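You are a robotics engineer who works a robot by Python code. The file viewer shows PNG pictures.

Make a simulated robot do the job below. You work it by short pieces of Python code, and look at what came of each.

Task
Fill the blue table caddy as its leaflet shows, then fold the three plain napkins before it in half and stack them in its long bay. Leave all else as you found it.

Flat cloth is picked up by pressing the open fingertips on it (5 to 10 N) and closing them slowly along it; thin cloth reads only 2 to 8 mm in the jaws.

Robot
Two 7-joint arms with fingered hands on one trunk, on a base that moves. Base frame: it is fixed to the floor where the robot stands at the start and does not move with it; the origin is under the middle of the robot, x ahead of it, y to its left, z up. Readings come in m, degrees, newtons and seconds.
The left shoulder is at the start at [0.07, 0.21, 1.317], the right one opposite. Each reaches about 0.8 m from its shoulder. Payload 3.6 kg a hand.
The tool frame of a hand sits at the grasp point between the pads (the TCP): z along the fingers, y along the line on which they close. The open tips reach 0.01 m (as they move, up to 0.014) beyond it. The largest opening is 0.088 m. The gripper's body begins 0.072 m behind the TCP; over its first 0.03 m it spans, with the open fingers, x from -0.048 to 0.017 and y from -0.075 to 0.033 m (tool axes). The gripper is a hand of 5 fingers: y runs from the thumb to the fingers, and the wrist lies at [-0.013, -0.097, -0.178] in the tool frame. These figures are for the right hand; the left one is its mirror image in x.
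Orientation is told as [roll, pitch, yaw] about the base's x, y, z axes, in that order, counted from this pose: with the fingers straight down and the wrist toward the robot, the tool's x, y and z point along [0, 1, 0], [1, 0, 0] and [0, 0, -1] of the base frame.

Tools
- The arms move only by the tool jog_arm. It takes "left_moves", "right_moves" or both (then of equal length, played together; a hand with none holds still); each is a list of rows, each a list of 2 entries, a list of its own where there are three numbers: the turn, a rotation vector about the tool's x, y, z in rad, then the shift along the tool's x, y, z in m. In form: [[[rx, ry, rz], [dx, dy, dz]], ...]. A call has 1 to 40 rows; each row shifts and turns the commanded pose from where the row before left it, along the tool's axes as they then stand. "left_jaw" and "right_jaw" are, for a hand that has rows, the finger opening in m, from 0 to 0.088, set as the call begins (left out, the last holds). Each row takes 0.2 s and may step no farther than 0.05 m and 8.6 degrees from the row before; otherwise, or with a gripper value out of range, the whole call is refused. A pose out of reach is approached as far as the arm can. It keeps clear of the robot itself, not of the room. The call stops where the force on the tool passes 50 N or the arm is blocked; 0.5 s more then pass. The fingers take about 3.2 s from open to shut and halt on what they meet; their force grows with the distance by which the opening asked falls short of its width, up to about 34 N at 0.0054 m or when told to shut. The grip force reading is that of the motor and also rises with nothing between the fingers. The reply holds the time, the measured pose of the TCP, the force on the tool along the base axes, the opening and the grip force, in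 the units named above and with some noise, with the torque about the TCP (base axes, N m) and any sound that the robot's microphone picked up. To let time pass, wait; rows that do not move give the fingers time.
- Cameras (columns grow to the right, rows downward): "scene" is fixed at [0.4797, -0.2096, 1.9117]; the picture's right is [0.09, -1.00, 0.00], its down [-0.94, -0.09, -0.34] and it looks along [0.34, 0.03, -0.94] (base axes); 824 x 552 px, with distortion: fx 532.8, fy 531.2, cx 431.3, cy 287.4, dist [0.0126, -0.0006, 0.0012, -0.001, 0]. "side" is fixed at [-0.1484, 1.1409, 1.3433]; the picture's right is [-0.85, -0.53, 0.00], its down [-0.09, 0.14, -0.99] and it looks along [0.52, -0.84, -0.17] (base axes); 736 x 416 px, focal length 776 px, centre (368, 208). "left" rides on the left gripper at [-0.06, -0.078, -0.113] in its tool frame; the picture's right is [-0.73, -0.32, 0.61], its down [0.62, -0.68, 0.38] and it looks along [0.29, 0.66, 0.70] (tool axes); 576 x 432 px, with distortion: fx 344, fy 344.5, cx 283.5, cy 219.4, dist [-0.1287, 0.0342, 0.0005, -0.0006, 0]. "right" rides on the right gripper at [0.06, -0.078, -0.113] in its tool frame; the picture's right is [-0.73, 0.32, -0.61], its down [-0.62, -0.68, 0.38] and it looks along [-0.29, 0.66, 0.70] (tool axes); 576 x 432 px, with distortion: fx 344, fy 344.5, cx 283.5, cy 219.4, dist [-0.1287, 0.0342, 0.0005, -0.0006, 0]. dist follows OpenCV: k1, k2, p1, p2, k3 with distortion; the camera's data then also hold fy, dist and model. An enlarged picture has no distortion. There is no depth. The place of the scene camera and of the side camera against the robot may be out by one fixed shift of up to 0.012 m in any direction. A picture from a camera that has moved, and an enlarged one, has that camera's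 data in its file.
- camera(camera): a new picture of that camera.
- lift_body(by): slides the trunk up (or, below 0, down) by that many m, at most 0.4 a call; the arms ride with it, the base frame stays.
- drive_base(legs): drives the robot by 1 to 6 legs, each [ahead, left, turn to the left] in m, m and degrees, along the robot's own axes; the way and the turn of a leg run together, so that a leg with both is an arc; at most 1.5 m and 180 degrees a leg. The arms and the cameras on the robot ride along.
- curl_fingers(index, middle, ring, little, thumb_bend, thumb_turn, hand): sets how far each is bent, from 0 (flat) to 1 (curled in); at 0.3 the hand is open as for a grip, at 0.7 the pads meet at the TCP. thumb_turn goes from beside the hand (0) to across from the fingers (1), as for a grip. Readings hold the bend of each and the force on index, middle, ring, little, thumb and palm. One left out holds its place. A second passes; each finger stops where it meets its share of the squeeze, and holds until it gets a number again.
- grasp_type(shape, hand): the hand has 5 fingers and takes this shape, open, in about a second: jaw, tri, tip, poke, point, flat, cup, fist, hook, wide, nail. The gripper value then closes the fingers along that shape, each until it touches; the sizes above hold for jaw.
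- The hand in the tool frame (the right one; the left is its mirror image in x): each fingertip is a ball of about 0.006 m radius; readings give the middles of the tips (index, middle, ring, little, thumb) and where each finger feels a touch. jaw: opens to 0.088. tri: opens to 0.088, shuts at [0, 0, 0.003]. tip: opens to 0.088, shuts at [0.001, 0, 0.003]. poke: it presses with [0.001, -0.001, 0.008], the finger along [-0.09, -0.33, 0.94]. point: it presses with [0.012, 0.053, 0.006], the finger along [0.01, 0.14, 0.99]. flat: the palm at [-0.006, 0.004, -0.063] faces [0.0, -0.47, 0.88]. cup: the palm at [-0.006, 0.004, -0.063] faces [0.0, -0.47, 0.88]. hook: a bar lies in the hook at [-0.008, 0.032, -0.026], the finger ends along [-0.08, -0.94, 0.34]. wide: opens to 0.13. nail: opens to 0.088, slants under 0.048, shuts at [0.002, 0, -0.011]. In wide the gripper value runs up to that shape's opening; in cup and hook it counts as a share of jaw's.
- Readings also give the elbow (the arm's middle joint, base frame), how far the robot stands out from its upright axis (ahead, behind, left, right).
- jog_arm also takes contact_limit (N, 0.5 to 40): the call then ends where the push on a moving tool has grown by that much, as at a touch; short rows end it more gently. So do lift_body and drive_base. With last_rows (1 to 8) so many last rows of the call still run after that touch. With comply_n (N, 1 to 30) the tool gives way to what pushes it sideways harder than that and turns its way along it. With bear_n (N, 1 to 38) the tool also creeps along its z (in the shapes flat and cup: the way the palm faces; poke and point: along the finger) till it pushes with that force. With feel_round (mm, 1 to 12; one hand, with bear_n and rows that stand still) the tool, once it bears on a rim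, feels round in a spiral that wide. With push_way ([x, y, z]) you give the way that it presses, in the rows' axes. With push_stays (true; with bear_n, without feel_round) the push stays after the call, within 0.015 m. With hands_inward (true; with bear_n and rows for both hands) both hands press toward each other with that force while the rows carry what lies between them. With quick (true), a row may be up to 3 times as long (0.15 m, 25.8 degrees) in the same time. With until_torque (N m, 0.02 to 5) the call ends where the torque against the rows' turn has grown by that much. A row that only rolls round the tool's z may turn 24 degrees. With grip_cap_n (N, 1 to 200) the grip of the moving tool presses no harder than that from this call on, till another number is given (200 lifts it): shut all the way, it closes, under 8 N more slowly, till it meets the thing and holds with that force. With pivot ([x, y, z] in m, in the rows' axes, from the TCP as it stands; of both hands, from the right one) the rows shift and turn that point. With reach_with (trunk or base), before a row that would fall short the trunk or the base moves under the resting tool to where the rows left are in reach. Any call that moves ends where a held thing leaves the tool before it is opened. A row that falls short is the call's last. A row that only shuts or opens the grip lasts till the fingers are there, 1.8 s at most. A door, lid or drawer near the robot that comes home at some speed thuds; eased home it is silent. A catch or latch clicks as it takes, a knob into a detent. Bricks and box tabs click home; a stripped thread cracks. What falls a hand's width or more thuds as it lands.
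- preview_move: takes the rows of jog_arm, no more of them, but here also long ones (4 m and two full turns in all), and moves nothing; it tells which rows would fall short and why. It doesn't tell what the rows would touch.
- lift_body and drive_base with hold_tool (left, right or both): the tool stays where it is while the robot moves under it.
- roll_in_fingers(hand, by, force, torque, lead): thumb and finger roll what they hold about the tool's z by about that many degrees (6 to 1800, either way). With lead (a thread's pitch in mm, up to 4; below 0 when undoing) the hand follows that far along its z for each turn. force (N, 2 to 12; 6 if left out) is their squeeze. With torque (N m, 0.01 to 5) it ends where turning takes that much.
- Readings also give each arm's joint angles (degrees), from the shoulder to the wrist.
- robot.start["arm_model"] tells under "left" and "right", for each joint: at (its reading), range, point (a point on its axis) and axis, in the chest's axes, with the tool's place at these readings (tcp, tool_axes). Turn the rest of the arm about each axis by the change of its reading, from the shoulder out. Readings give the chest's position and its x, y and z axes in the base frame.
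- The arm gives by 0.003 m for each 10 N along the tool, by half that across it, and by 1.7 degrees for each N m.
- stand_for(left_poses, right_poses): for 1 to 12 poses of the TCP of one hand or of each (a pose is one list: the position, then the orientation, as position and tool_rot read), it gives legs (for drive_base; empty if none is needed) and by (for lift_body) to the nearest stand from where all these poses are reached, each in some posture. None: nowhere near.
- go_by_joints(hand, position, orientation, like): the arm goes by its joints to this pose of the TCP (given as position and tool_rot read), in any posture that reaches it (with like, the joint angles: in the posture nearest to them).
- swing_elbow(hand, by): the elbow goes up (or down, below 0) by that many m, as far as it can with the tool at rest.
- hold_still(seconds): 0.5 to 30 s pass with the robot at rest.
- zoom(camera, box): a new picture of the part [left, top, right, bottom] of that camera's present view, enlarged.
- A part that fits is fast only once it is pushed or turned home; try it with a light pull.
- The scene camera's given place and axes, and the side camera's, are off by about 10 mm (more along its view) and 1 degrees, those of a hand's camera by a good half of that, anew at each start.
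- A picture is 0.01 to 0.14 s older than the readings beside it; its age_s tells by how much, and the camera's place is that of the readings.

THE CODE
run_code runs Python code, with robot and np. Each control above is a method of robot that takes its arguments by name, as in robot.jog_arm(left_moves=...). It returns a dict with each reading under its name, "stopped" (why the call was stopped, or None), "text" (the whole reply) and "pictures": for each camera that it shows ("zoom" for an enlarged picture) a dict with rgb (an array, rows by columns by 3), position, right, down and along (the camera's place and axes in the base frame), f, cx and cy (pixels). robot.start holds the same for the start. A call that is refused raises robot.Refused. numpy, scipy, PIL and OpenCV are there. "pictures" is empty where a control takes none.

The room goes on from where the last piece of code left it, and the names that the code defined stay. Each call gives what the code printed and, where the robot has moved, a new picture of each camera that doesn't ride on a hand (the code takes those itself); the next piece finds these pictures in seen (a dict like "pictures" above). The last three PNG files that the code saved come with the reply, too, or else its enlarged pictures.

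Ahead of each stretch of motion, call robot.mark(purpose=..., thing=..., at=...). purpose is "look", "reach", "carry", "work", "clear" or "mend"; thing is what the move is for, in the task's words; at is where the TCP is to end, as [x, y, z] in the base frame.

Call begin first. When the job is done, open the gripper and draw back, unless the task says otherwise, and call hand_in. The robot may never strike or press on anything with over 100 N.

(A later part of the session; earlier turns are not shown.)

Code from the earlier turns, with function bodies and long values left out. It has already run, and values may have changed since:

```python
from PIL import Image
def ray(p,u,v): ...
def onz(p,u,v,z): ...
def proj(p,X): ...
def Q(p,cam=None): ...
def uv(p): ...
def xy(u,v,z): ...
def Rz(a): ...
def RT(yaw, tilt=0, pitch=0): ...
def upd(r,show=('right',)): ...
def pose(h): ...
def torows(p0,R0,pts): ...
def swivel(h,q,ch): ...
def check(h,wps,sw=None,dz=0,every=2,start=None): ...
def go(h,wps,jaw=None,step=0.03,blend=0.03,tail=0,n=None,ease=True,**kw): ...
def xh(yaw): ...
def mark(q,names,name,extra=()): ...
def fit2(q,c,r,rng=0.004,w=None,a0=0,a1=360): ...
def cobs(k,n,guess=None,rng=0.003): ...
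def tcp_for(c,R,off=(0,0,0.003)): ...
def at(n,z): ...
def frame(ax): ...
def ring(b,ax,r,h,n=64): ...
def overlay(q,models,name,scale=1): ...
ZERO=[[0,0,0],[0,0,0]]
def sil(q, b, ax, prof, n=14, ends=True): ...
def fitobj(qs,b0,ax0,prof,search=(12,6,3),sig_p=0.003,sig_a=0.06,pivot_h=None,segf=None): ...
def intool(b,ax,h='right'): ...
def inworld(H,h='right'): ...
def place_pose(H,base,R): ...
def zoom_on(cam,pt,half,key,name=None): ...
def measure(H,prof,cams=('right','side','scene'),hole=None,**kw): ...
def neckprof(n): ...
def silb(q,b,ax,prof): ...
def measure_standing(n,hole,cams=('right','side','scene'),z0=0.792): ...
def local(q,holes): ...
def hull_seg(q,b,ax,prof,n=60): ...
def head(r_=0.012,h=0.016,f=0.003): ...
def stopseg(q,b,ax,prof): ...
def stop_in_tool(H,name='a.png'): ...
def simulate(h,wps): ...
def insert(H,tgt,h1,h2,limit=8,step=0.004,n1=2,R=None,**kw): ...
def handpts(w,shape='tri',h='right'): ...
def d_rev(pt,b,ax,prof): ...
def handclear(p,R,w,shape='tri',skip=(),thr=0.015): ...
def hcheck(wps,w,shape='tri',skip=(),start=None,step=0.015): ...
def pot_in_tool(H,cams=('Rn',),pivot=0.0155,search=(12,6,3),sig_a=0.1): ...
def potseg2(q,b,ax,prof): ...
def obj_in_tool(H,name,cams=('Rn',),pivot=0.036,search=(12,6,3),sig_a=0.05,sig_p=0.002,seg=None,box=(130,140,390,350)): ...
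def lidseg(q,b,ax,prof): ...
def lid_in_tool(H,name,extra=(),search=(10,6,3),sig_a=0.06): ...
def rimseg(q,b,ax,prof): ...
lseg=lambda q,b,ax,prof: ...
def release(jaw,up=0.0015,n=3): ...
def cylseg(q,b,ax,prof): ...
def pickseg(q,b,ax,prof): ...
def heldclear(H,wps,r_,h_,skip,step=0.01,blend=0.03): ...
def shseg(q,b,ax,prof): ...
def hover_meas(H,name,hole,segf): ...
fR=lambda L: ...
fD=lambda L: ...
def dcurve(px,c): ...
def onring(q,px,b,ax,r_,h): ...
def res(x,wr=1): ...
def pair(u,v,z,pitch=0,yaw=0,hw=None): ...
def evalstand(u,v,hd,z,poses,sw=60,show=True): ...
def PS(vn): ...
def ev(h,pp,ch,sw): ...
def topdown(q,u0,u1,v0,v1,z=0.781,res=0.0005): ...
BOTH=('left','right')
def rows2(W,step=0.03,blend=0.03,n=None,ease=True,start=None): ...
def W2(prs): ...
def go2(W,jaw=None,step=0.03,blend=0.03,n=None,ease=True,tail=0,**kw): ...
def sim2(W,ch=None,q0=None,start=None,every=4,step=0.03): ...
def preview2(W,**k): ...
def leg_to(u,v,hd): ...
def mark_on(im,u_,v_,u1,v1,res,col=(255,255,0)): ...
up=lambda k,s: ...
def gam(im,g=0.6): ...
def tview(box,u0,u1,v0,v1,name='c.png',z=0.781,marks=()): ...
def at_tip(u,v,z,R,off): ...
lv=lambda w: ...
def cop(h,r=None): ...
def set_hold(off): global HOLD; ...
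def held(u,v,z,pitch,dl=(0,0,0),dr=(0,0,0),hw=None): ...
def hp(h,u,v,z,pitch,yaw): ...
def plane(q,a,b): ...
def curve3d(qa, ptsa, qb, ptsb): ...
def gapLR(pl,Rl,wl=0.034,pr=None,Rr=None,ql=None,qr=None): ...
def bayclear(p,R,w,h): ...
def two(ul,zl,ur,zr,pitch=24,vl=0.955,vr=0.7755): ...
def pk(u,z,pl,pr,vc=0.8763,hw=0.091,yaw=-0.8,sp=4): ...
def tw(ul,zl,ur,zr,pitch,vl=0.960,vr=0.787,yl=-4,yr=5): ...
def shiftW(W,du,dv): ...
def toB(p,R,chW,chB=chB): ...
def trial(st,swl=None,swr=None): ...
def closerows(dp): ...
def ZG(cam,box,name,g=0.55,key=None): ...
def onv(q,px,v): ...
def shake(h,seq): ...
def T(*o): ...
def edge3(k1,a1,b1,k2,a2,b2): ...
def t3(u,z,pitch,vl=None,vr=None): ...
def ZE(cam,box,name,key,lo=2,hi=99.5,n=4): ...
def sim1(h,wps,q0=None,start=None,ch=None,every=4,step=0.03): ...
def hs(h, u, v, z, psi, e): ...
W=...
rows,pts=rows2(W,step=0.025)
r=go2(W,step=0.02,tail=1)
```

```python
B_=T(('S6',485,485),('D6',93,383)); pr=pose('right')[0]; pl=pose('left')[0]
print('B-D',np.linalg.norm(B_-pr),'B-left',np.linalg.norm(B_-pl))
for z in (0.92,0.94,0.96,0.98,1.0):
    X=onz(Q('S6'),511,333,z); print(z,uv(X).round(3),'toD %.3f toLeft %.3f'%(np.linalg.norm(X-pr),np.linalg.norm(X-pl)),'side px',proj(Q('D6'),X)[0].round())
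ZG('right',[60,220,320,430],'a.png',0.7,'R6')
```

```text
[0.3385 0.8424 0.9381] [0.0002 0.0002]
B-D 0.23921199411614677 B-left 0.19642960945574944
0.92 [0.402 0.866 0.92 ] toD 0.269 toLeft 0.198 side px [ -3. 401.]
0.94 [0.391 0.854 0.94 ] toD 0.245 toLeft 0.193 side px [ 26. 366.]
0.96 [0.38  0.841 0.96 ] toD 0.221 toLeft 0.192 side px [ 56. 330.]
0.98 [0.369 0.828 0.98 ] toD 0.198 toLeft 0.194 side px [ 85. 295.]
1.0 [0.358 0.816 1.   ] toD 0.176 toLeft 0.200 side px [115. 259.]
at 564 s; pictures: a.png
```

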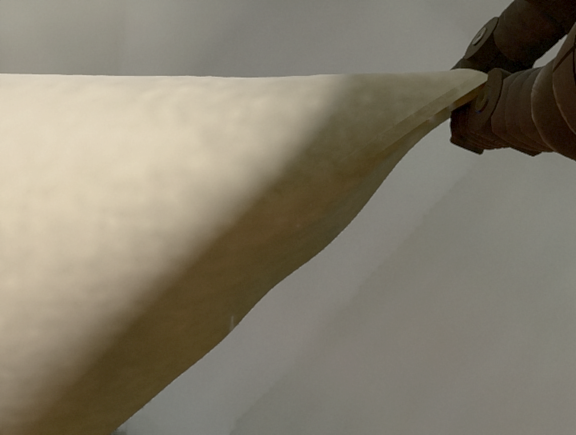

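```python
for yr,tl in [(100,-65),(90,-55),(110,-70)]:
    W={'right':[(xy(0.35,0.81,1.175),RT(yr,tl,0))],'left':[hs('left',0.285,1.01,0.975,-60,10)]}
    print('==',yr,tl); sim2(W,step=0.025,every=4); preview2(W,step=0.025)
```

```text
== 100 -65
 0 | l [0.34, 1.01, 1.04] e0.000 [53, 57, -68, 106, 50, -18, 22] sw81 wall0.25 sh0.53 | r [0.34, 0.8, 1.17] e0.000 [38, 25, -36, 122, 5, -65, 35] sw39 wall0.29 sh0.23 gap0.202
 4 | l [0.33, 1.01, 1.02] e0.000 [35, 55, -52, 106, 42, -14, 40] sw73 wall0.27 sh0.53 | r [0.34, 0.81, 1.17] e0.000 [43, 33, -41, 121, 13, -54, 21] sw49 wall0.29 sh0.21 gap0.219
 8 | l [0.31, 1.01, 1.01] e0.000 [17, 47, -35, 107, 37, -13, 53] sw61 wall0.29 sh0.54 | r [0.34, 0.81, 1.17] e0.000 [51, 41, -50, 118, 25, -42, 3] sw60 wall0.28 sh0.20 gap0.249
12 | l [0.3, 1.01, 0.99] e0.000 [3, 36, -22, 107, 36, -13, 62] sw47 wall0.32 sh0.55 | r [0.35, 0.81, 1.17] e0.000 [64, 47, -64, 115, 40, -33, -20] sw72 wall0.27 sh0.19 gap0.289
16 | l [0.29, 1.01, 0.98] e0.000 [-5, 24, -13, 108, 36, -15, 68] sw32 wall0.34 sh0.55 | r [0.35, 0.81, 1.17] e0.000 [78, 49, -78, 111, 60, -27, -48] sw82 wall0.26 sh0.18 gap0.301
17 | l [0.28, 1.01, 0.98] e0.000 [-6, 23, -12, 108, 36, -15, 69] sw30 wall0.34 sh0.55 | r [0.35, 0.81, 1.18] e0.000 [79, 49, -79, 111, 62, -27, -50] sw83 wall0.26 sh0.18 gap0.301
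every row is in reach
left fingertips at the last pose, as now bent (base frame): [[1.02, 0.504, 0.976], [0.991, 0.551, 0.976], [0.987, 0.557, 0.963], [0.985, 0.563, 0.954], [1.009, 0.5, 0.973]]
right fingertips at the last pose, as now bent (base frame): [[1.052, 0.301, 1.171], [1.009, 0.295, 1.202], [1.01, 0.294, 1.217], [1.01, 0.292, 1.228], [1.055, 0.297, 1.177]]
== 90 -55
 0 | l [0.34, 1.01, 1.04] e0.000 [53, 57, -68, 106, 50, -18, 22] sw81 wall0.25 sh0.53 | r [0.34, 0.8, 1.17] e0.000 [39, 25, -36, 122, 5, -66, 35] sw39 wall0.29 sh0.23 gap0.203
 4 | l [0.33, 1.01, 1.02] e0.000 [35, 55, -52, 106, 42, -14, 40] sw73 wall0.27 sh0.53 | r [0.34, 0.81, 1.17] e0.000 [44, 32, -41, 120, 16, -59, 22] sw48 wall0.28 sh0.21 gap0.219
 8 | l [0.31, 1.01, 1.01] e0.000 [17, 47, -35, 107, 37, -13, 53] sw61 wall0.29 sh0.54 | r [0.34, 0.81, 1.17] e0.000 [53, 38, -48, 118, 29, -52, 4] sw58 wall0.28 sh0.20 gap0.246
12 | l [0.3, 1.01, 0.99] e0.000 [3, 36, -22, 107, 36, -13, 62] sw47 wall0.32 sh0.55 | r [0.35, 0.81, 1.17] e0.000 [62, 41, -57, 114, 43, -48, -17] sw66 wall0.27 sh0.19 gap0.280
16 | l [0.29, 1.01, 0.98] e0.000 [-5, 24, -13, 108, 36, -15, 68] sw32 wall0.34 sh0.55 | r [0.35, 0.81, 1.17] e0.000 [71, 42, -64, 111, 55, -48, -38] sw71 wall0.26 sh0.19 gap0.301
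17 | l [0.28, 1.01, 0.98] e0.000 [-6, 23, -12, 108, 36, -15, 69] sw30 wall0.34 sh0.55 | r [0.35, 0.81, 1.18] e0.000 [71, 42, -64, 111, 56, -48, -40] sw71 wall0.26 sh0.19 gap0.301
every row is in reach
left fingertips at the last pose, as now bent (base frame): [[1.02, 0.504, 0.976], [0.991, 0.551, 0.976], [0.987, 0.557, 0.963], [0.985, 0.563, 0.954], [1.009, 0.5, 0.973]]
right fingertips at the last pose, as now bent (base frame): [[1.051, 0.301, 1.171], [1.014, 0.301, 1.209], [1.017, 0.3, 1.224], [1.019, 0.298, 1.234], [1.055, 0.296, 1.177]]
== 110 -70
 0 | l [0.34, 1.01, 1.04] e0.000 [53, 57, -68, 106, 50, -18, 22] sw81 wall0.25 sh0.53 | r [0.34, 0.8, 1.17] e0.000 [38, 25, -36, 122, 5, -65, 35] sw39 wall0.29 sh0.23 gap0.202
 4 | l [0.33, 1.01, 1.02] e0.000 [36, 55, -53, 106, 42, -14, 39] sw74 wall0.27 sh0.53 | r [0.34, 0.81, 1.17] e0.000 [42, 34, -41, 121, 12, -50, 22] sw49 wall0.29 sh0.21 gap0.219
 8 | l [0.31, 1.01, 1.01] e0.000 [19, 48, -36, 107, 38, -13, 52] sw63 wall0.29 sh0.54 | r [0.34, 0.81, 1.17] e0.000 [50, 43, -51, 118, 23, -35, 5] sw62 wall0.28 sh0.19 gap0.252
12 | l [0.3, 1.01, 0.99] e0.000 [5, 38, -24, 107, 36, -13, 60] sw49 wall0.31 sh0.54 | r [0.35, 0.81, 1.17] e0.000 [67, 50, -70, 113, 39, -19, -17] sw77 wall0.27 sh0.18 gap0.294
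16 | l [0.29, 1.01, 0.98] e0.000 [-4, 26, -14, 108, 36, -14, 67] sw34 wall0.33 sh0.55 | r [0.35, 0.81, 1.17] e0.000 [104, 49, -114, 108, 63, 2, -42] sw105 wall0.25 sh0.17 gap0.301
18 | l [0.28, 1.01, 0.98] e0.000 [-6, 23, -12, 108, 36, -15, 69] sw30 wall0.34 sh0.55 | r [0.35, 0.81, 1.18] e0.000 [113, 45, -126, 107, 62, 8, -40] sw114 wall0.25 sh0.16 gap0.301
every row is in reach
left fingertips at the last pose, as now bent (base frame): [[1.02, 0.504, 0.976], [0.991, 0.551, 0.976], [0.987, 0.557, 0.964], [0.985, 0.563, 0.954], [1.009, 0.5, 0.973]]
right fingertips at the last pose, as now bent (base frame): [[1.052, 0.301, 1.171], [1.008, 0.287, 1.198], [1.008, 0.286, 1.214], [1.008, 0.284, 1.224], [1.055, 0.298, 1.178]]
at 564 s; pictures: scene, side
```

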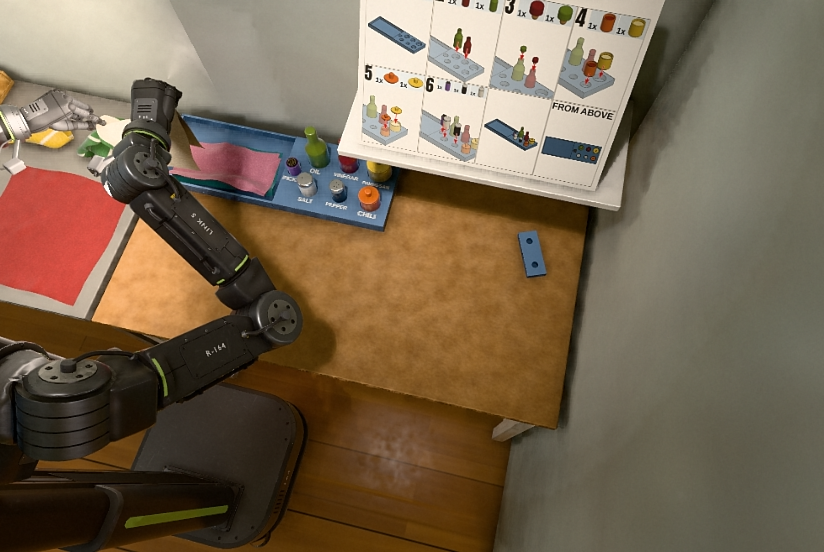

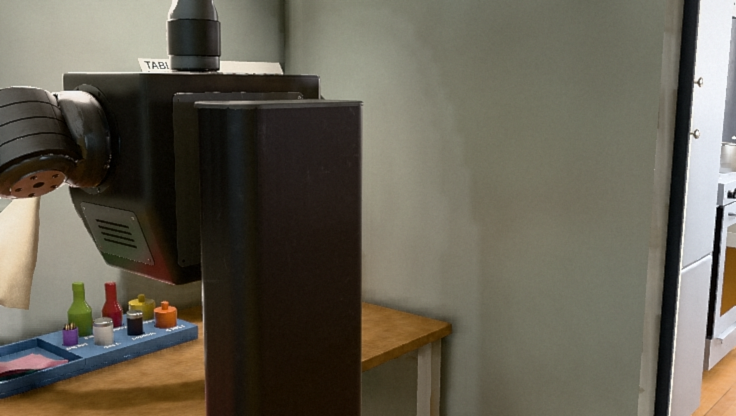

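```python
W={'right':[(xy(0.35,0.82,1.18),RT(95,-60,0))],'left':[hs('left',0.285,1.01,0.975,-60,10)]}
rows,_=rows2(W,step=0.018); print(len(rows['left']))
robot.mark(purpose='reach',thing='white napkin',at=xy(0.31,0.86,0.97).tolist())
r=upd(robot.jog_arm(left_moves=[ZERO]*4+rows['left']+[ZERO]*3,right_moves=[ZERO]*4+rows['right']+[ZERO]*3,left_jaw=0.04),BOTH)
ZG('scene',[70,20,330,235],'a.png',0.8,'S5'); ZG('left',[0,0,576,432],'b.png',0.7,'L5'); ZG('side',[0,180,140,360],'c.png',0.8,'D5')
```

```text
24
left uvz [0.2852 1.0094 0.9742] rot [-79.7, -0.2, 22.4] F [3.1, 0.5, 0.1] w 0.0405 g 0.0 q [-6.3, 22.6, -11.8, 108.3, 37.0, -15.0, 67.2] elbow [-0.171  1.196  0.988]
right uvz [0.3503 0.8198 1.1806] rot [-60.0, -0.1, 87.3] F [-0.2, 2.5, -0.2] w 0.0 g 9.9 q [73.0, 43.5, -67.8, 111.2, 57.0, -41.0, -44.2] elbow [0.057 0.469 1.215]
["left joints allow a turn about the tool's z of: [310.0, -190.0]", "right joints allow a turn about the tool's z of: [100.0, -200.0]"]
at 573 s; pictures: scene, side, a.png, b.png, c.png
```

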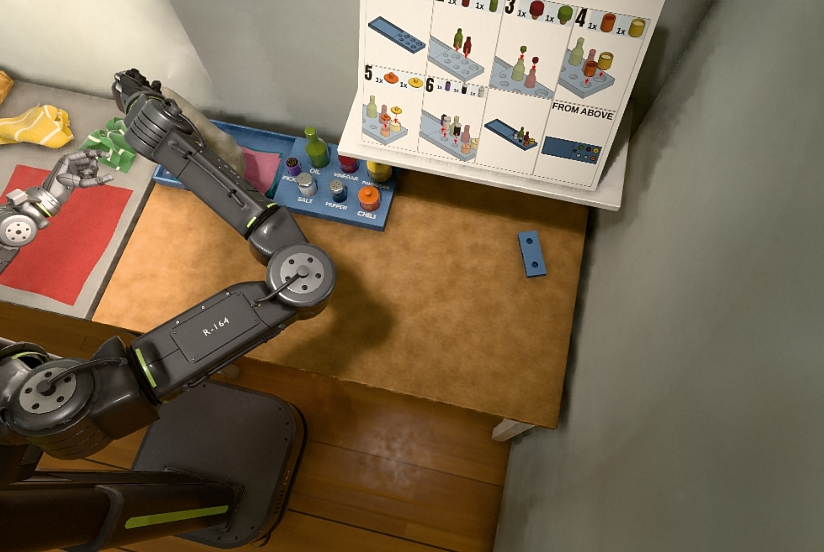

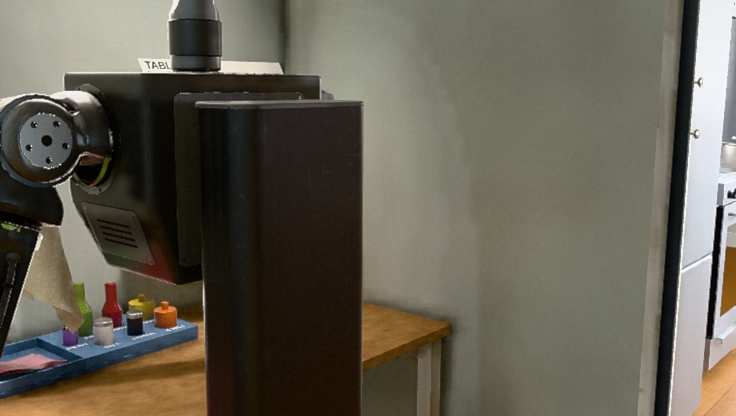

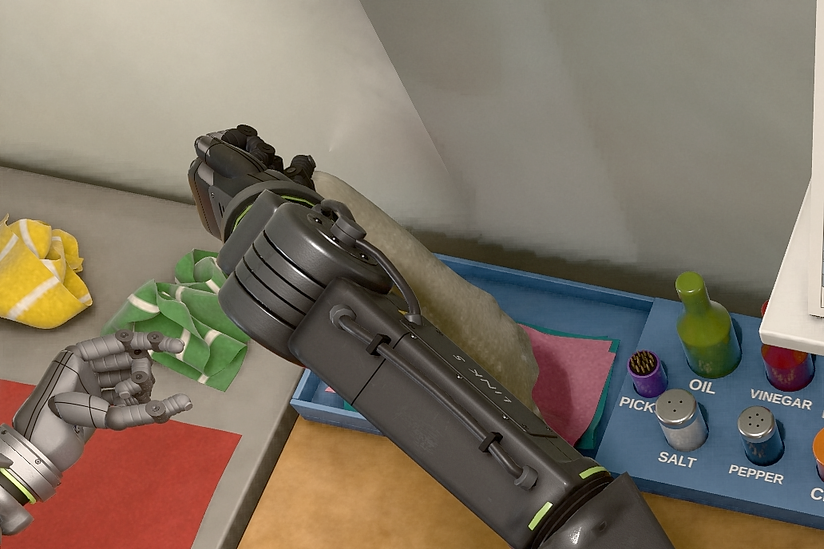

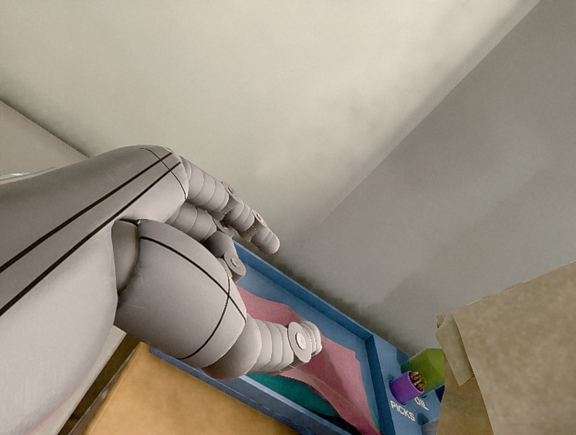

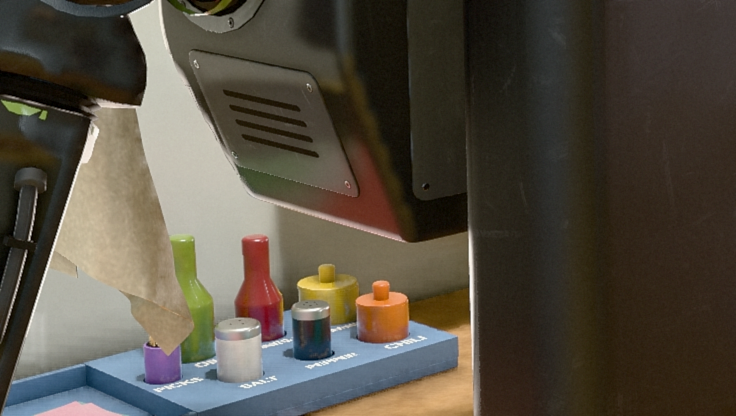

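```python
ZG('left',[400,240,576,432],'a.png',0.8,'L6'); ZG('side',[0,215,110,345],'b.png',0.8,'D6'); ZG('right',[0,0,576,432],'c.png',0.7,'R5')
```

```text
at 576 s; pictures: a.png, b.png, c.png
```

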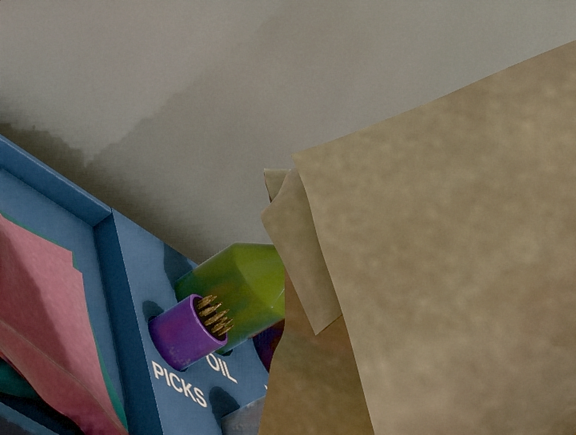

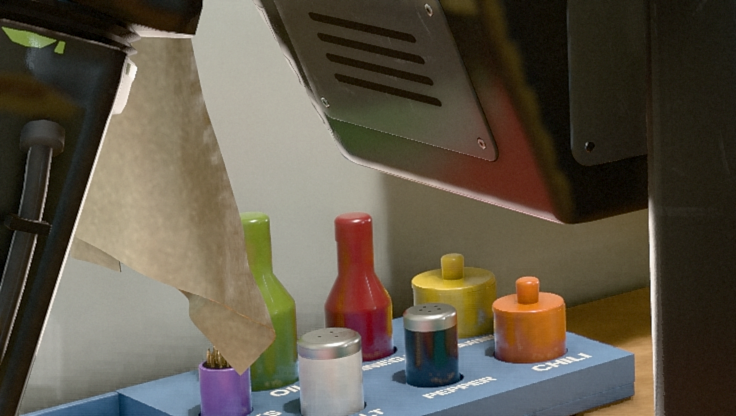

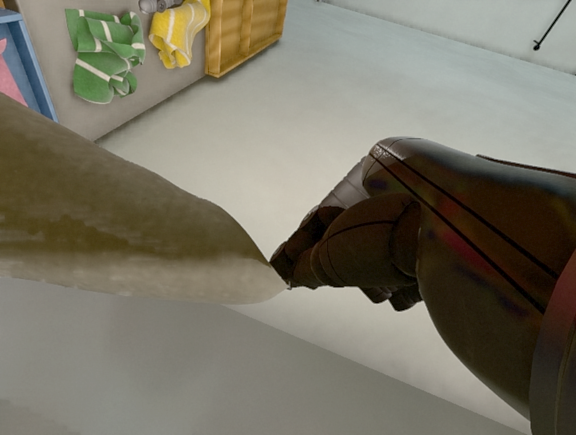

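```python
def on_plane(k1,a1,b1,k2,px):
    o1,d1=ray(Q(k1),*a1);_,e1=ray(Q(k1),*b1); n=np.cross(d1,e1); o2,d2=ray(Q(k2),*px); return o2+d2*((o1-o2)@n/(d2@n))
E=[on_plane('L6',(292,154),(372,434),'D6',px) for px in [(78,239),(120,262),(160,281),(185,292)]]
for e in E: print(uv(e).round(4))
o,d=ray(Q('L6'),292,154); a=E[0]; t=(E[2]-E[0]); t/=np.linalg.norm(t)
s=np.linalg.lstsq(np.stack([d,-t],1),a-o,rcond=None)[0]; C_=o+s[0]*d
print('C',uv(C_).round(4),'to pinch',np.linalg.norm(C_-pose('right')[0]),'eA',uv(C_+t)-uv(C_),'side px',proj(Q('D6'),C_)[0])
print(uv(o),uv(o+d)-uv(o))
ZG('scene',[140,130,230,200],'a.png',0.7,'S6'); print(proj(Q('S6'),C_))
```

```text
[0.341  0.8471 0.975 ]
[0.3173 0.8362 0.9641]
[0.3018 0.8222 0.9533]
[0.2941 0.8123 0.9464]
C [0.3641 0.8618 0.9877] to pinch 0.19787277330253206 eA [-0.7647 -0.4864 -0.4228] side px [ 29.8236 214.3243]
[0.1729 1.0576 1.0516] [ 0.6803 -0.6967 -0.2275]
[[424.9356 120.2677]]
at 576 s; pictures: a.png
```

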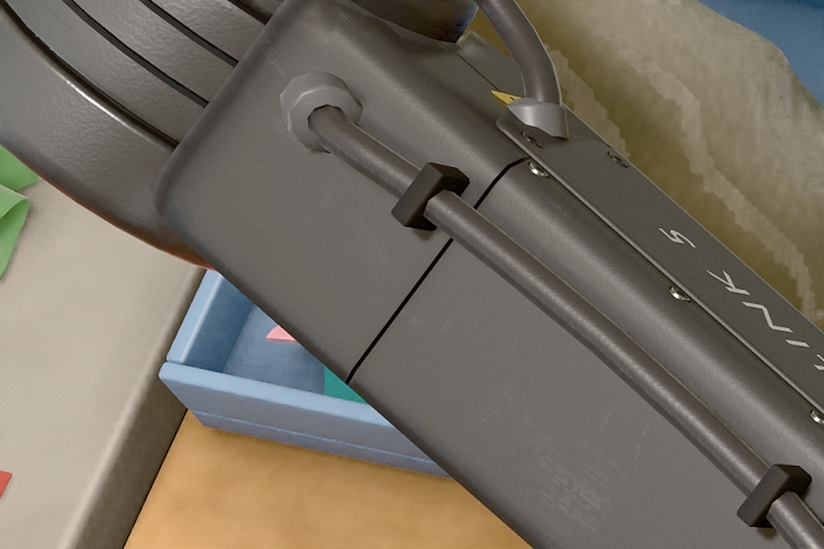

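```python
for yr,tl,ur,vr in [(135,-60,0.31,0.84),(150,-60,0.30,0.85),(140,-75,0.31,0.84)]:
    print('right',yr,tl); sim1('right',[(xy(ur,vr,1.18),RT(yr,tl,0))],every=30)
for psi,e in [(-90,25),(-100,35),(-105,45),(-115,50)]:
    print('left',psi,e); sim1('left',[hs('left',0.30,0.96,1.02,psi,e),hs('left',0.292,0.875,0.995,psi,e)],every=30)
```

```text
right 135 -60
 0 [0.348, 0.821, 1.181] e0.000 [74, 44, -68, 110, 61, -39, -48] sw75 {'shelf': (np.float64(0.184), 'fore'), 'wall': (np.float64(0.259), 'flange'), 'table': (np.float64(0.363), 'elbow')}
 7 [0.31, 0.84, 1.18] e0.000 [71, 41, -62, 95, 121, -54, -118] sw70 {'shelf': (np.float64(0.138), 'fore'), 'wall': (np.float64(0.23), 'wrist'), 'table': (np.float64(0.353), 'elbow')}
right 150 -60
 0 [0.348, 0.821, 1.181] e0.000 [74, 44, -69, 110, 61, -39, -48] sw75 {'shelf': (np.float64(0.184), 'fore'), 'wall': (np.float64(0.259), 'flange'), 'table': (np.float64(0.363), 'elbow')}
 9 [0.3, 0.85, 1.18] e0.000 [72, 35, -60, 84, 129, -70, -132] sw66 {'shelf': (np.float64(0.126), 'fore'), 'wall': (np.float64(0.194), 'wrist'), 'table': (np.float64(0.351), 'elbow')}
right 140 -75
 0 [0.349, 0.821, 1.181] e0.000 [73, 44, -68, 111, 60, -39, -48] sw75 {'shelf': (np.float64(0.184), 'fore'), 'wall': (np.float64(0.26), 'flange'), 'table': (np.float64(0.361), 'elbow')}
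 8 [0.31, 0.84, 1.18] e0.000 [61, 41, -55, 94, 130, -53, -141] sw64 {'shelf': (np.float64(0.129), 'wrist'), 'wall': (np.float64(0.228), 'wrist'), 'table': (np.float64(0.315), 'elbow')}
left -90 25
 0 [0.286, 1.006, 0.977] e0.000 [-5, 24, -13, 108, 38, -16, 67] sw32 {'shelf': (np.float64(0.552), 'cam'), 'wall': (np.float64(0.336), 'flange'), 'table': (np.float64(0.152), 'fore')}
 9 [0.292, 0.875, 0.995] e0.000 [28, 33, -46, 101, 54, -27, 63] sw51 {'shelf': (np.float64(0.44), 'cam'), 'wall': (np.float64(0.279), 'flange'), 'table': (np.float64(0.193), 'elbow')}
left -100 35
 0 [0.286, 1.007, 0.976] e0.000 [-5, 24, -13, 108, 38, -16, 67] sw32 {'shelf': (np.float64(0.552), 'cam'), 'wall': (np.float64(0.337), 'flange'), 'table': (np.float64(0.151), 'fore')}
11 [0.292, 0.875, 0.995] e0.000 [40, 36, -55, 98, 67, -32, 50] sw60 {'shelf': (np.float64(0.431), 'cam'), 'wall': (np.float64(0.26), 'flange'), 'table': (np.float64(0.227), 'flange')}
left -105 45
 0 [0.286, 1.008, 0.976] e0.000 [-5, 24, -13, 108, 38, -16, 67] sw32 {'shelf': (np.float64(0.552), 'cam'), 'wall': (np.float64(0.337), 'flange'), 'table': (np.float64(0.151), 'fore')}
13 [0.292, 0.875, 0.995] e0.000 [42, 34, -54, 98, 64, -43, 46] sw58 {'shelf': (np.float64(0.416), 'cam'), 'wall': (np.float64(0.252), 'flange'), 'table': (np.float64(0.233), 'elbow')}
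left -115 50
 0 [0.286, 1.008, 0.976] e0.000 [-5, 24, -13, 108, 38, -16, 67] sw32 {'shelf': (np.float64(0.552), 'cam'), 'wall': (np.float64(0.337), 'flange'), 'table': (np.float64(0.151), 'fore')}
14 [0.292, 0.875, 0.995] e0.000 [51, 35, -62, 93, 77, -44, 32] sw65 {'shelf': (np.float64(0.415), 'cam'), 'wall': (np.float64(0.236), 'flange'), 'table': (np.float64(0.253), 'flange')}
at 576 s; pictures: none, as the robot has not moved
```

```python
W={'right':[(xy(0.315,0.835,1.18),RT(130,-60,0))],'left':[hs('left',0.315,0.955,1.035,-106,38)]}
sim2(W,step=0.02,every=30)
rows,_=rows2(W,step=0.018); print(len(rows['left']))
r=upd(robot.jog_arm(left_moves=rows['left']+[ZERO]*4,right_moves=rows['right']+[ZERO]*4,left_jaw=0.032),BOTH)
ZG('scene',[70,20,330,235],'a.png',0.8,'S5'); ZG('left',[0,0,576,432],'b.png',0.7,'L5'); ZG('side',[0,200,130,360],'c.png',0.8,'D5')
```

```text
0 | l [0.29, 1.01, 0.98] e0.000 [-5, 24, -13, 108, 38, -15, 67] sw31 wall0.34 sh0.55 | r [0.35, 0.82, 1.18] e0.000 [73, 44, -68, 111, 59, -40, -46] sw74 wall0.26 sh0.18 gap0.301
13 | l [0.32, 0.96, 1.03] e0.000 [45, 44, -50, 93, 93, -43, 26] sw64 wall0.23 sh0.51 | r [0.32, 0.84, 1.18] e0.000 [70, 43, -61, 98, 116, -51, -112] sw69 wall0.24 sh0.14 gap0.253
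15
left uvz [0.3146 0.9553 1.0356] rot [-52.3, -0.1, -23.9] F [1.6, 1.1, 1.9] w 0.0305 g 0.0 q [44.9, 44.5, -50.5, 93.4, 93.5, -42.4, 25.6] elbow [0.012 1.28  1.123]
right uvz [0.3157 0.8349 1.1795] rot [-60.0, -0.1, 122.3] F [-0.6, 1.2, 0.1] w 0.0 g 9.9 q [69.9, 42.8, -61.3, 98.3, 115.8, -50.3, -111.8] elbow [0.056 0.471 1.206]
["left joints allow a turn about the tool's z of: [70.0, -120.0]", "right joints allow a turn about the tool's z of: [120.0, -210.0]"]
at 581 s; pictures: scene, side, a.png, b.png, c.png
```

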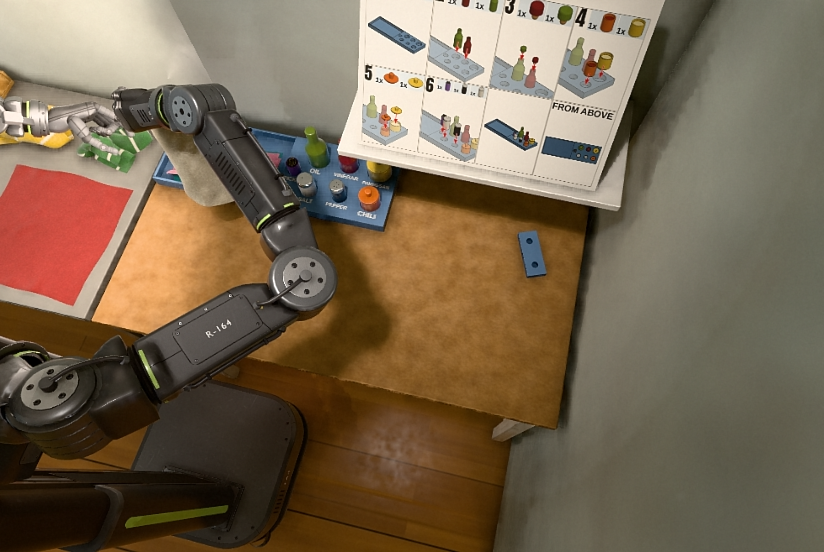

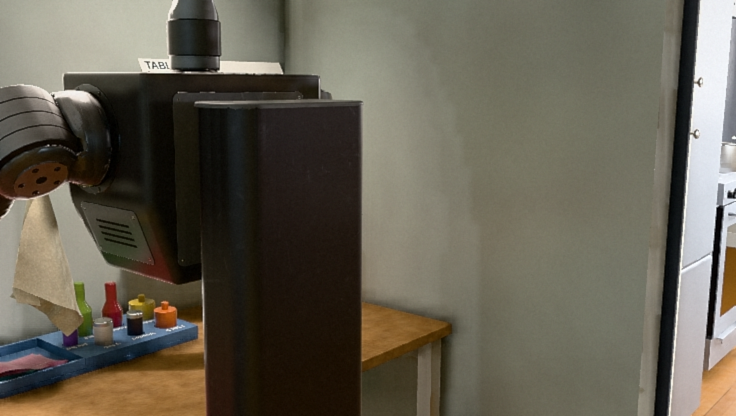

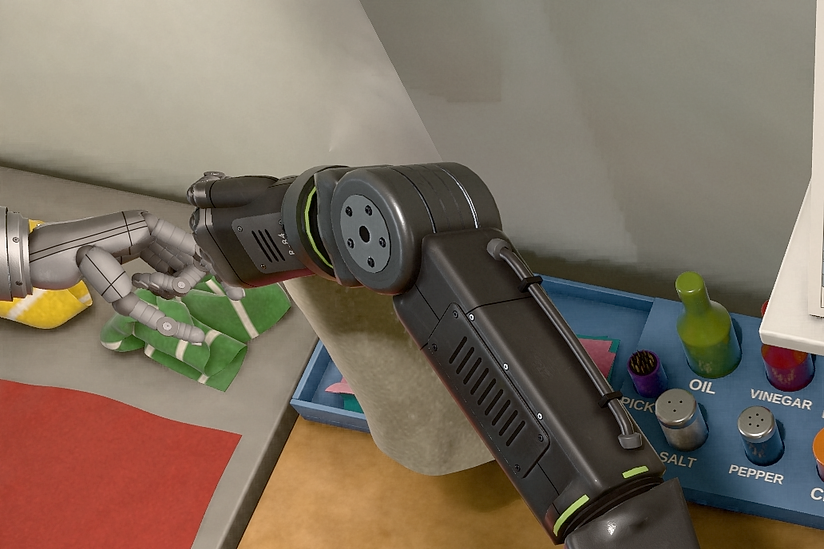

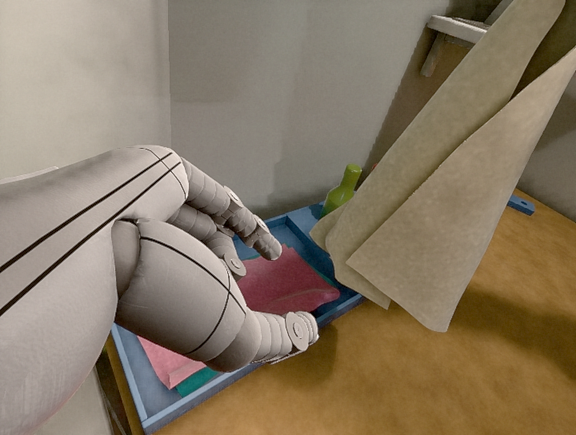

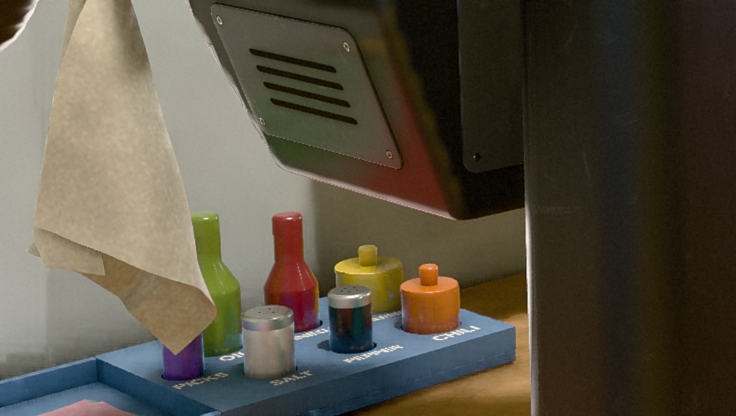

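```python
ZG('left',[290,170,490,350],'a.png',0.9,'L6'); ZG('side',[0,255,75,320],'b.png',0.9,'D6')
print('C');C_=T(('L5',345,263),('D5',33,226)); print(np.linalg.norm(C_-pose('right')[0]))
print('B');B_=T(('L5',388,310),('D5',104,276)); print(np.linalg.norm(B_-pose('right')[0]))
print('edge to A'); curve3d(Q('D5'),[(60,236),(100,252),(150,272),(200,291)],Q('L5'),[(345,263),(390,298),(430,330),(447,331)])
print('edge to D'); curve3d(Q('D5'),[(38,200),(43,160),(50,115),(58,65)],Q('L5'),[(345,263),(400,205),(460,145),(510,100),(575,45)])
```

```text
C
[0.333  0.8716 0.986 ] [0.0005 0.0005]
0.1977041696037761
B
[0.2948 0.8441 0.9536] [0.0001 0.0001]
0.22706225657949386
edge to A
(60, 236) [0.3118 0.8638 0.9818] 0.0 [370. 283.]
(100, 252) [0.2877 0.8496 0.9724] 0.0001 [401. 307.]
(150, 272) [0.263  0.829  0.9591] 0.0 [434. 330.]
(200, 291) [0.2569 0.7982 0.9399] 0.0006 [447. 331.]
edge to D
(38, 200) [0.3305 0.8676 1.004 ] 0.0004 [361. 247.]
(43, 160) [0.3255 0.8653 1.0313] 0.0 [383. 223.]
(50, 115) [0.32   0.8615 1.0616] 0.0002 [415. 190.]
(58, 65) [0.313  0.8573 1.0957] 0.0001 [464. 142.]
at 582 s; pictures: a.png, b.png
```

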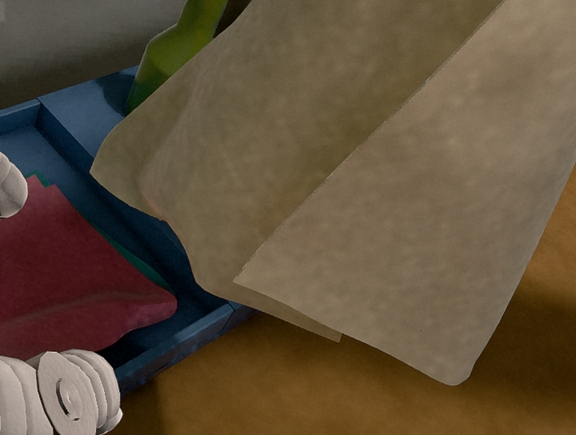

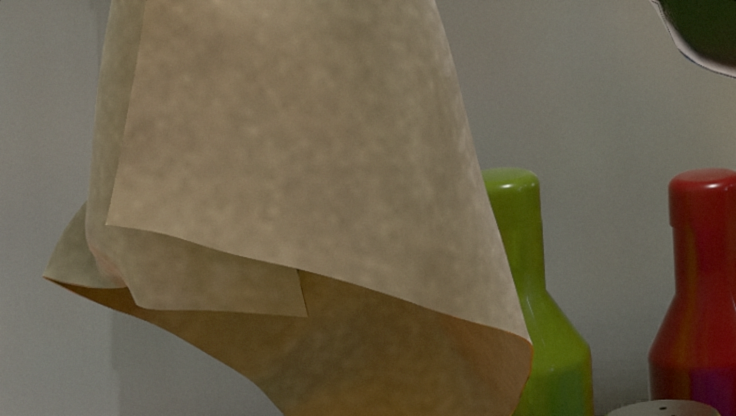

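```python
C_=T(('L6',233,281),('D6',106,223)); B_=T(('L6',340,343),('D6',307,317))
print('C edges'); curve3d(Q('D6'),[(135,230),(170,237),(220,252)],Q('L6'),[(233,281),(290,307),(340,332),(400,362)]); curve3d(Q('D6'),[(113,190),(122,150),(130,90)],Q('L6'),[(233,281),(280,228),(330,176),(400,105)])
print('B wing edge'); curve3d(Q('D6'),[(250,313),(190,309),(138,305),(125,284),(100,265),(88,248)],Q('L6'),[(340,343),(270,316),(200,288),(185,250),(165,222),(145,200)])
print('fold'); T(('L6',90,172),('D6',42,276))
for psi,e in [(-135,45),(-140,55),(-150,55),(-160,60)]:
    p_,R_=hs('left',0.325,0.868,0.996,psi,e)
    print('left',psi,e); sim1('left',[(p_-R_[:,2]*0.06,R_),(p_,R_)],every=40)
```

```text
[0.3126 0.8747 0.9854] [0.0002 0.0002]
[0.2886 0.8328 0.9552] [0.0001 0.0001]
C edges
(135, 230) [0.307  0.8696 0.9836] 0.0 [258. 292.]
(170, 237) [0.3006 0.8634 0.9816] 0.0 [286. 305.]
(220, 252) [0.2925 0.854  0.977 ] 0.0 [321. 322.]
(113, 190) [0.3122 0.8723 0.9942] 0.0001 [252. 259.]
(122, 150) [0.3117 0.8694 1.0047] 0.0 [276. 232.]
(130, 90) [0.3098 0.8672 1.021 ] 0.0001 [313. 193.]
B wing edge
(250, 313) [0.3007 0.8426 0.9561] 0.0001 [293. 325.]
(190, 309) [0.3138 0.8527 0.9567] 0.0001 [243. 305.]
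(138, 305) [0.3633 0.8428 0.9461] 0.0 [153. 209.]
(125, 284) [0.3446 0.8551 0.9584] 0.0 [175. 236.]
(100, 265) [0.3522 0.858  0.9629] 0.0 [158. 214.]
(88, 248) [0.3292 0.8719 0.975 ] 0.0 [188. 257.]
fold
[0.3833 0.8598 0.9541] [0.0002 0.0002]
left -135 45
 0 [0.317, 0.952, 1.036] e0.000 [46, 43, -51, 91, 95, -44, 23] sw64 {'shelf': (np.float64(0.503), 'cam'), 'wall': (np.float64(0.219), 'flange'), 'table': (np.float64(0.266), 'elbow')}
 8 [0.325, 0.868, 0.996] e0.000 [57, 20, -55, 60, 103, -64, -10] sw56 {'shelf': (np.float64(0.42), 'flange'), 'wall': (np.float64(0.152), 'wrist'), 'table': (np.float64(0.246), 'flange')}
left -140 55
 0 [0.317, 0.952, 1.036] e0.000 [46, 43, -51, 91, 94, -44, 23] sw64 {'shelf': (np.float64(0.503), 'cam'), 'wall': (np.float64(0.22), 'flange'), 'table': (np.float64(0.267), 'elbow')}
 9 [0.325, 0.868, 0.996] e0.000 [59, 20, -59, 63, 97, -65, -12] sw58 {'shelf': (np.float64(0.407), 'flange'), 'wall': (np.float64(0.155), 'wrist'), 'table': (np.float64(0.262), 'flange')}
left -150 55
 0 [0.316, 0.952, 1.036] e0.000 [46, 43, -51, 91, 95, -44, 23] sw64 {'shelf': (np.float64(0.503), 'cam'), 'wall': (np.float64(0.22), 'flange'), 'table': (np.float64(0.266), 'elbow')}
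10 [0.325, 0.868, 0.996] e0.000 [63, 14, -58, 51, 101, -74, -25] sw57 {'shelf': (np.float64(0.401), 'flange'), 'wall': (np.float64(0.13), 'wrist'), 'table': (np.float64(0.261), 'flange')}
left -160 60
 0 [0.316, 0.953, 1.036] e0.000 [46, 43, -51, 91, 95, -44, 23] sw64 {'shelf': (np.float64(0.504), 'cam'), 'wall': (np.float64(0.221), 'flange'), 'table': (np.float64(0.266), 'elbow')}
12 [0.325, 0.868, 0.996] e0.000 [70, 12, -70, 44, 111, -75, -37] sw68 {'shelf': (np.float64(0.39), 'flange'), 'wall': (np.float64(0.118), 'wrist'), 'table': (np.float64(0.268), 'flange')}
at 582 s; pictures: none, as the robot has not moved
```

```python
r=upd(robot.hold_still(seconds=2.0),())
ZG('left',[290,170,490,350],'a.png',0.9,'L6'); ZG('side',[0,255,75,320],'b.png',0.9,'D6'); ZG('left',[290,170,490,350],'c.png',0.9,'L7')
```

```text
at 585 s; pictures: scene, side, a.png, b.png, c.png
```

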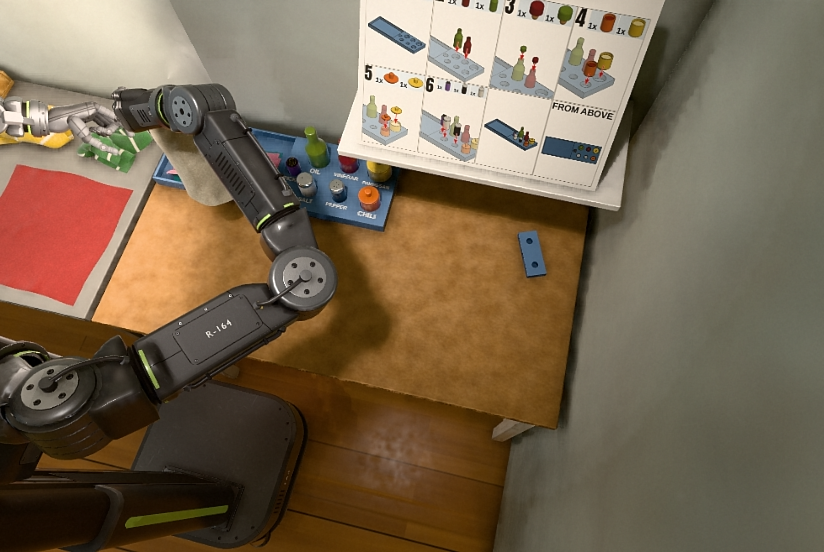

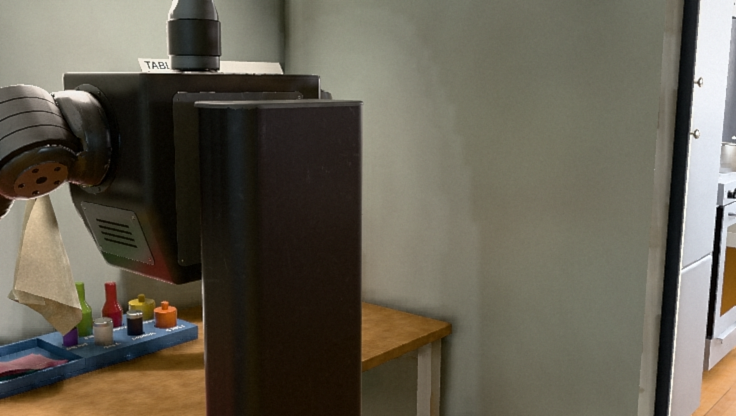

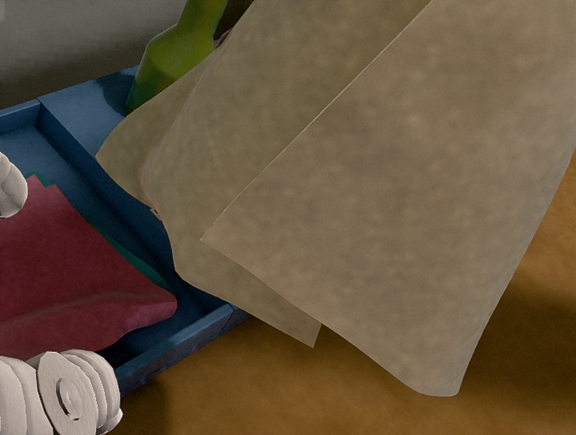

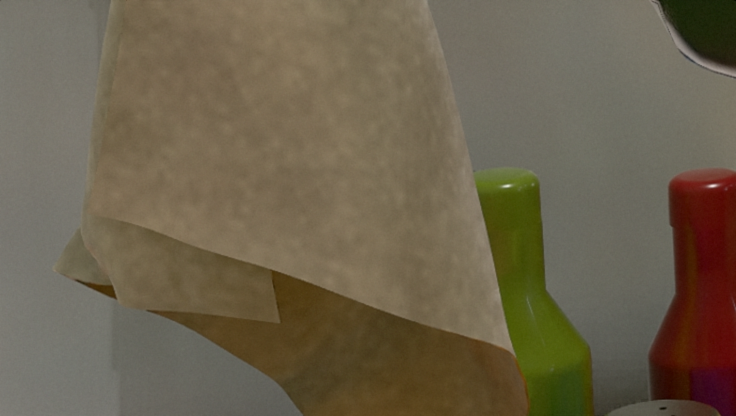

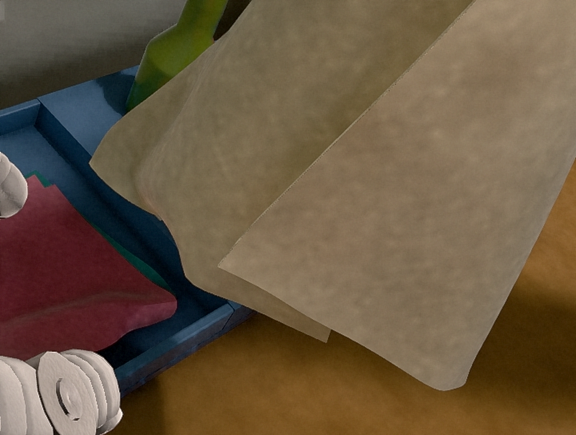

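```python
import time
ims=[];ts=[]
for i in range(12):
    rr=robot.camera(camera='left'); ims.append(rr['pictures']['left']['rgb'][190:345,300:480]); ts.append(rr.get('clock'))
    time.sleep(0.13)
print(ts)
M=np.vstack([np.hstack(ims[i*4:(i+1)*4]) for i in range(3)])
Image.fromarray(M).resize((M.shape[1]*3//2,M.shape[0]*3//2)).save('a.png')
```

```text
[None, None, None, None, None, None, None, None, None, None, None, None]
at 585 s; pictures: a.png
```

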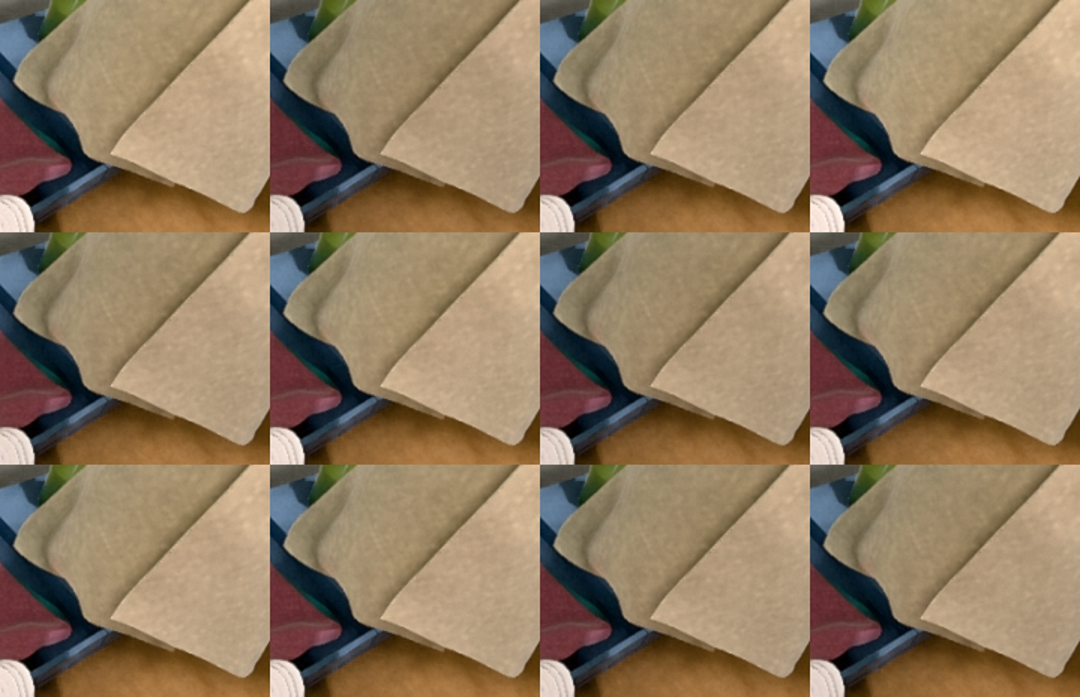

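```python
robot.hold_still(seconds=3.0)
ims=[];ts=[]
for i in range(6):
    rr=robot.hold_still(seconds=0.5); ts.append(rr['clock']); ims.append(robot.camera(camera='left')['pictures']['left']['rgb'][190:345,300:480])
upd(rr,()); print(ts)
M=np.vstack([np.hstack(ims[i*3:(i+1)*3]) for i in range(2)])
Image.fromarray(M).resize((M.shape[1]*2,M.shape[0]*2)).save('a.png')
ZG('left',[290,170,490,350],'b.png',0.9,'L6'); ZG('side',[0,255,75,320],'c.png',0.9,'D6')
```

```text
[588.6, 589.1, 589.6, 590.1, 590.7, 591.2]
at 591 s; pictures: scene, side, a.png, b.png, c.png
```

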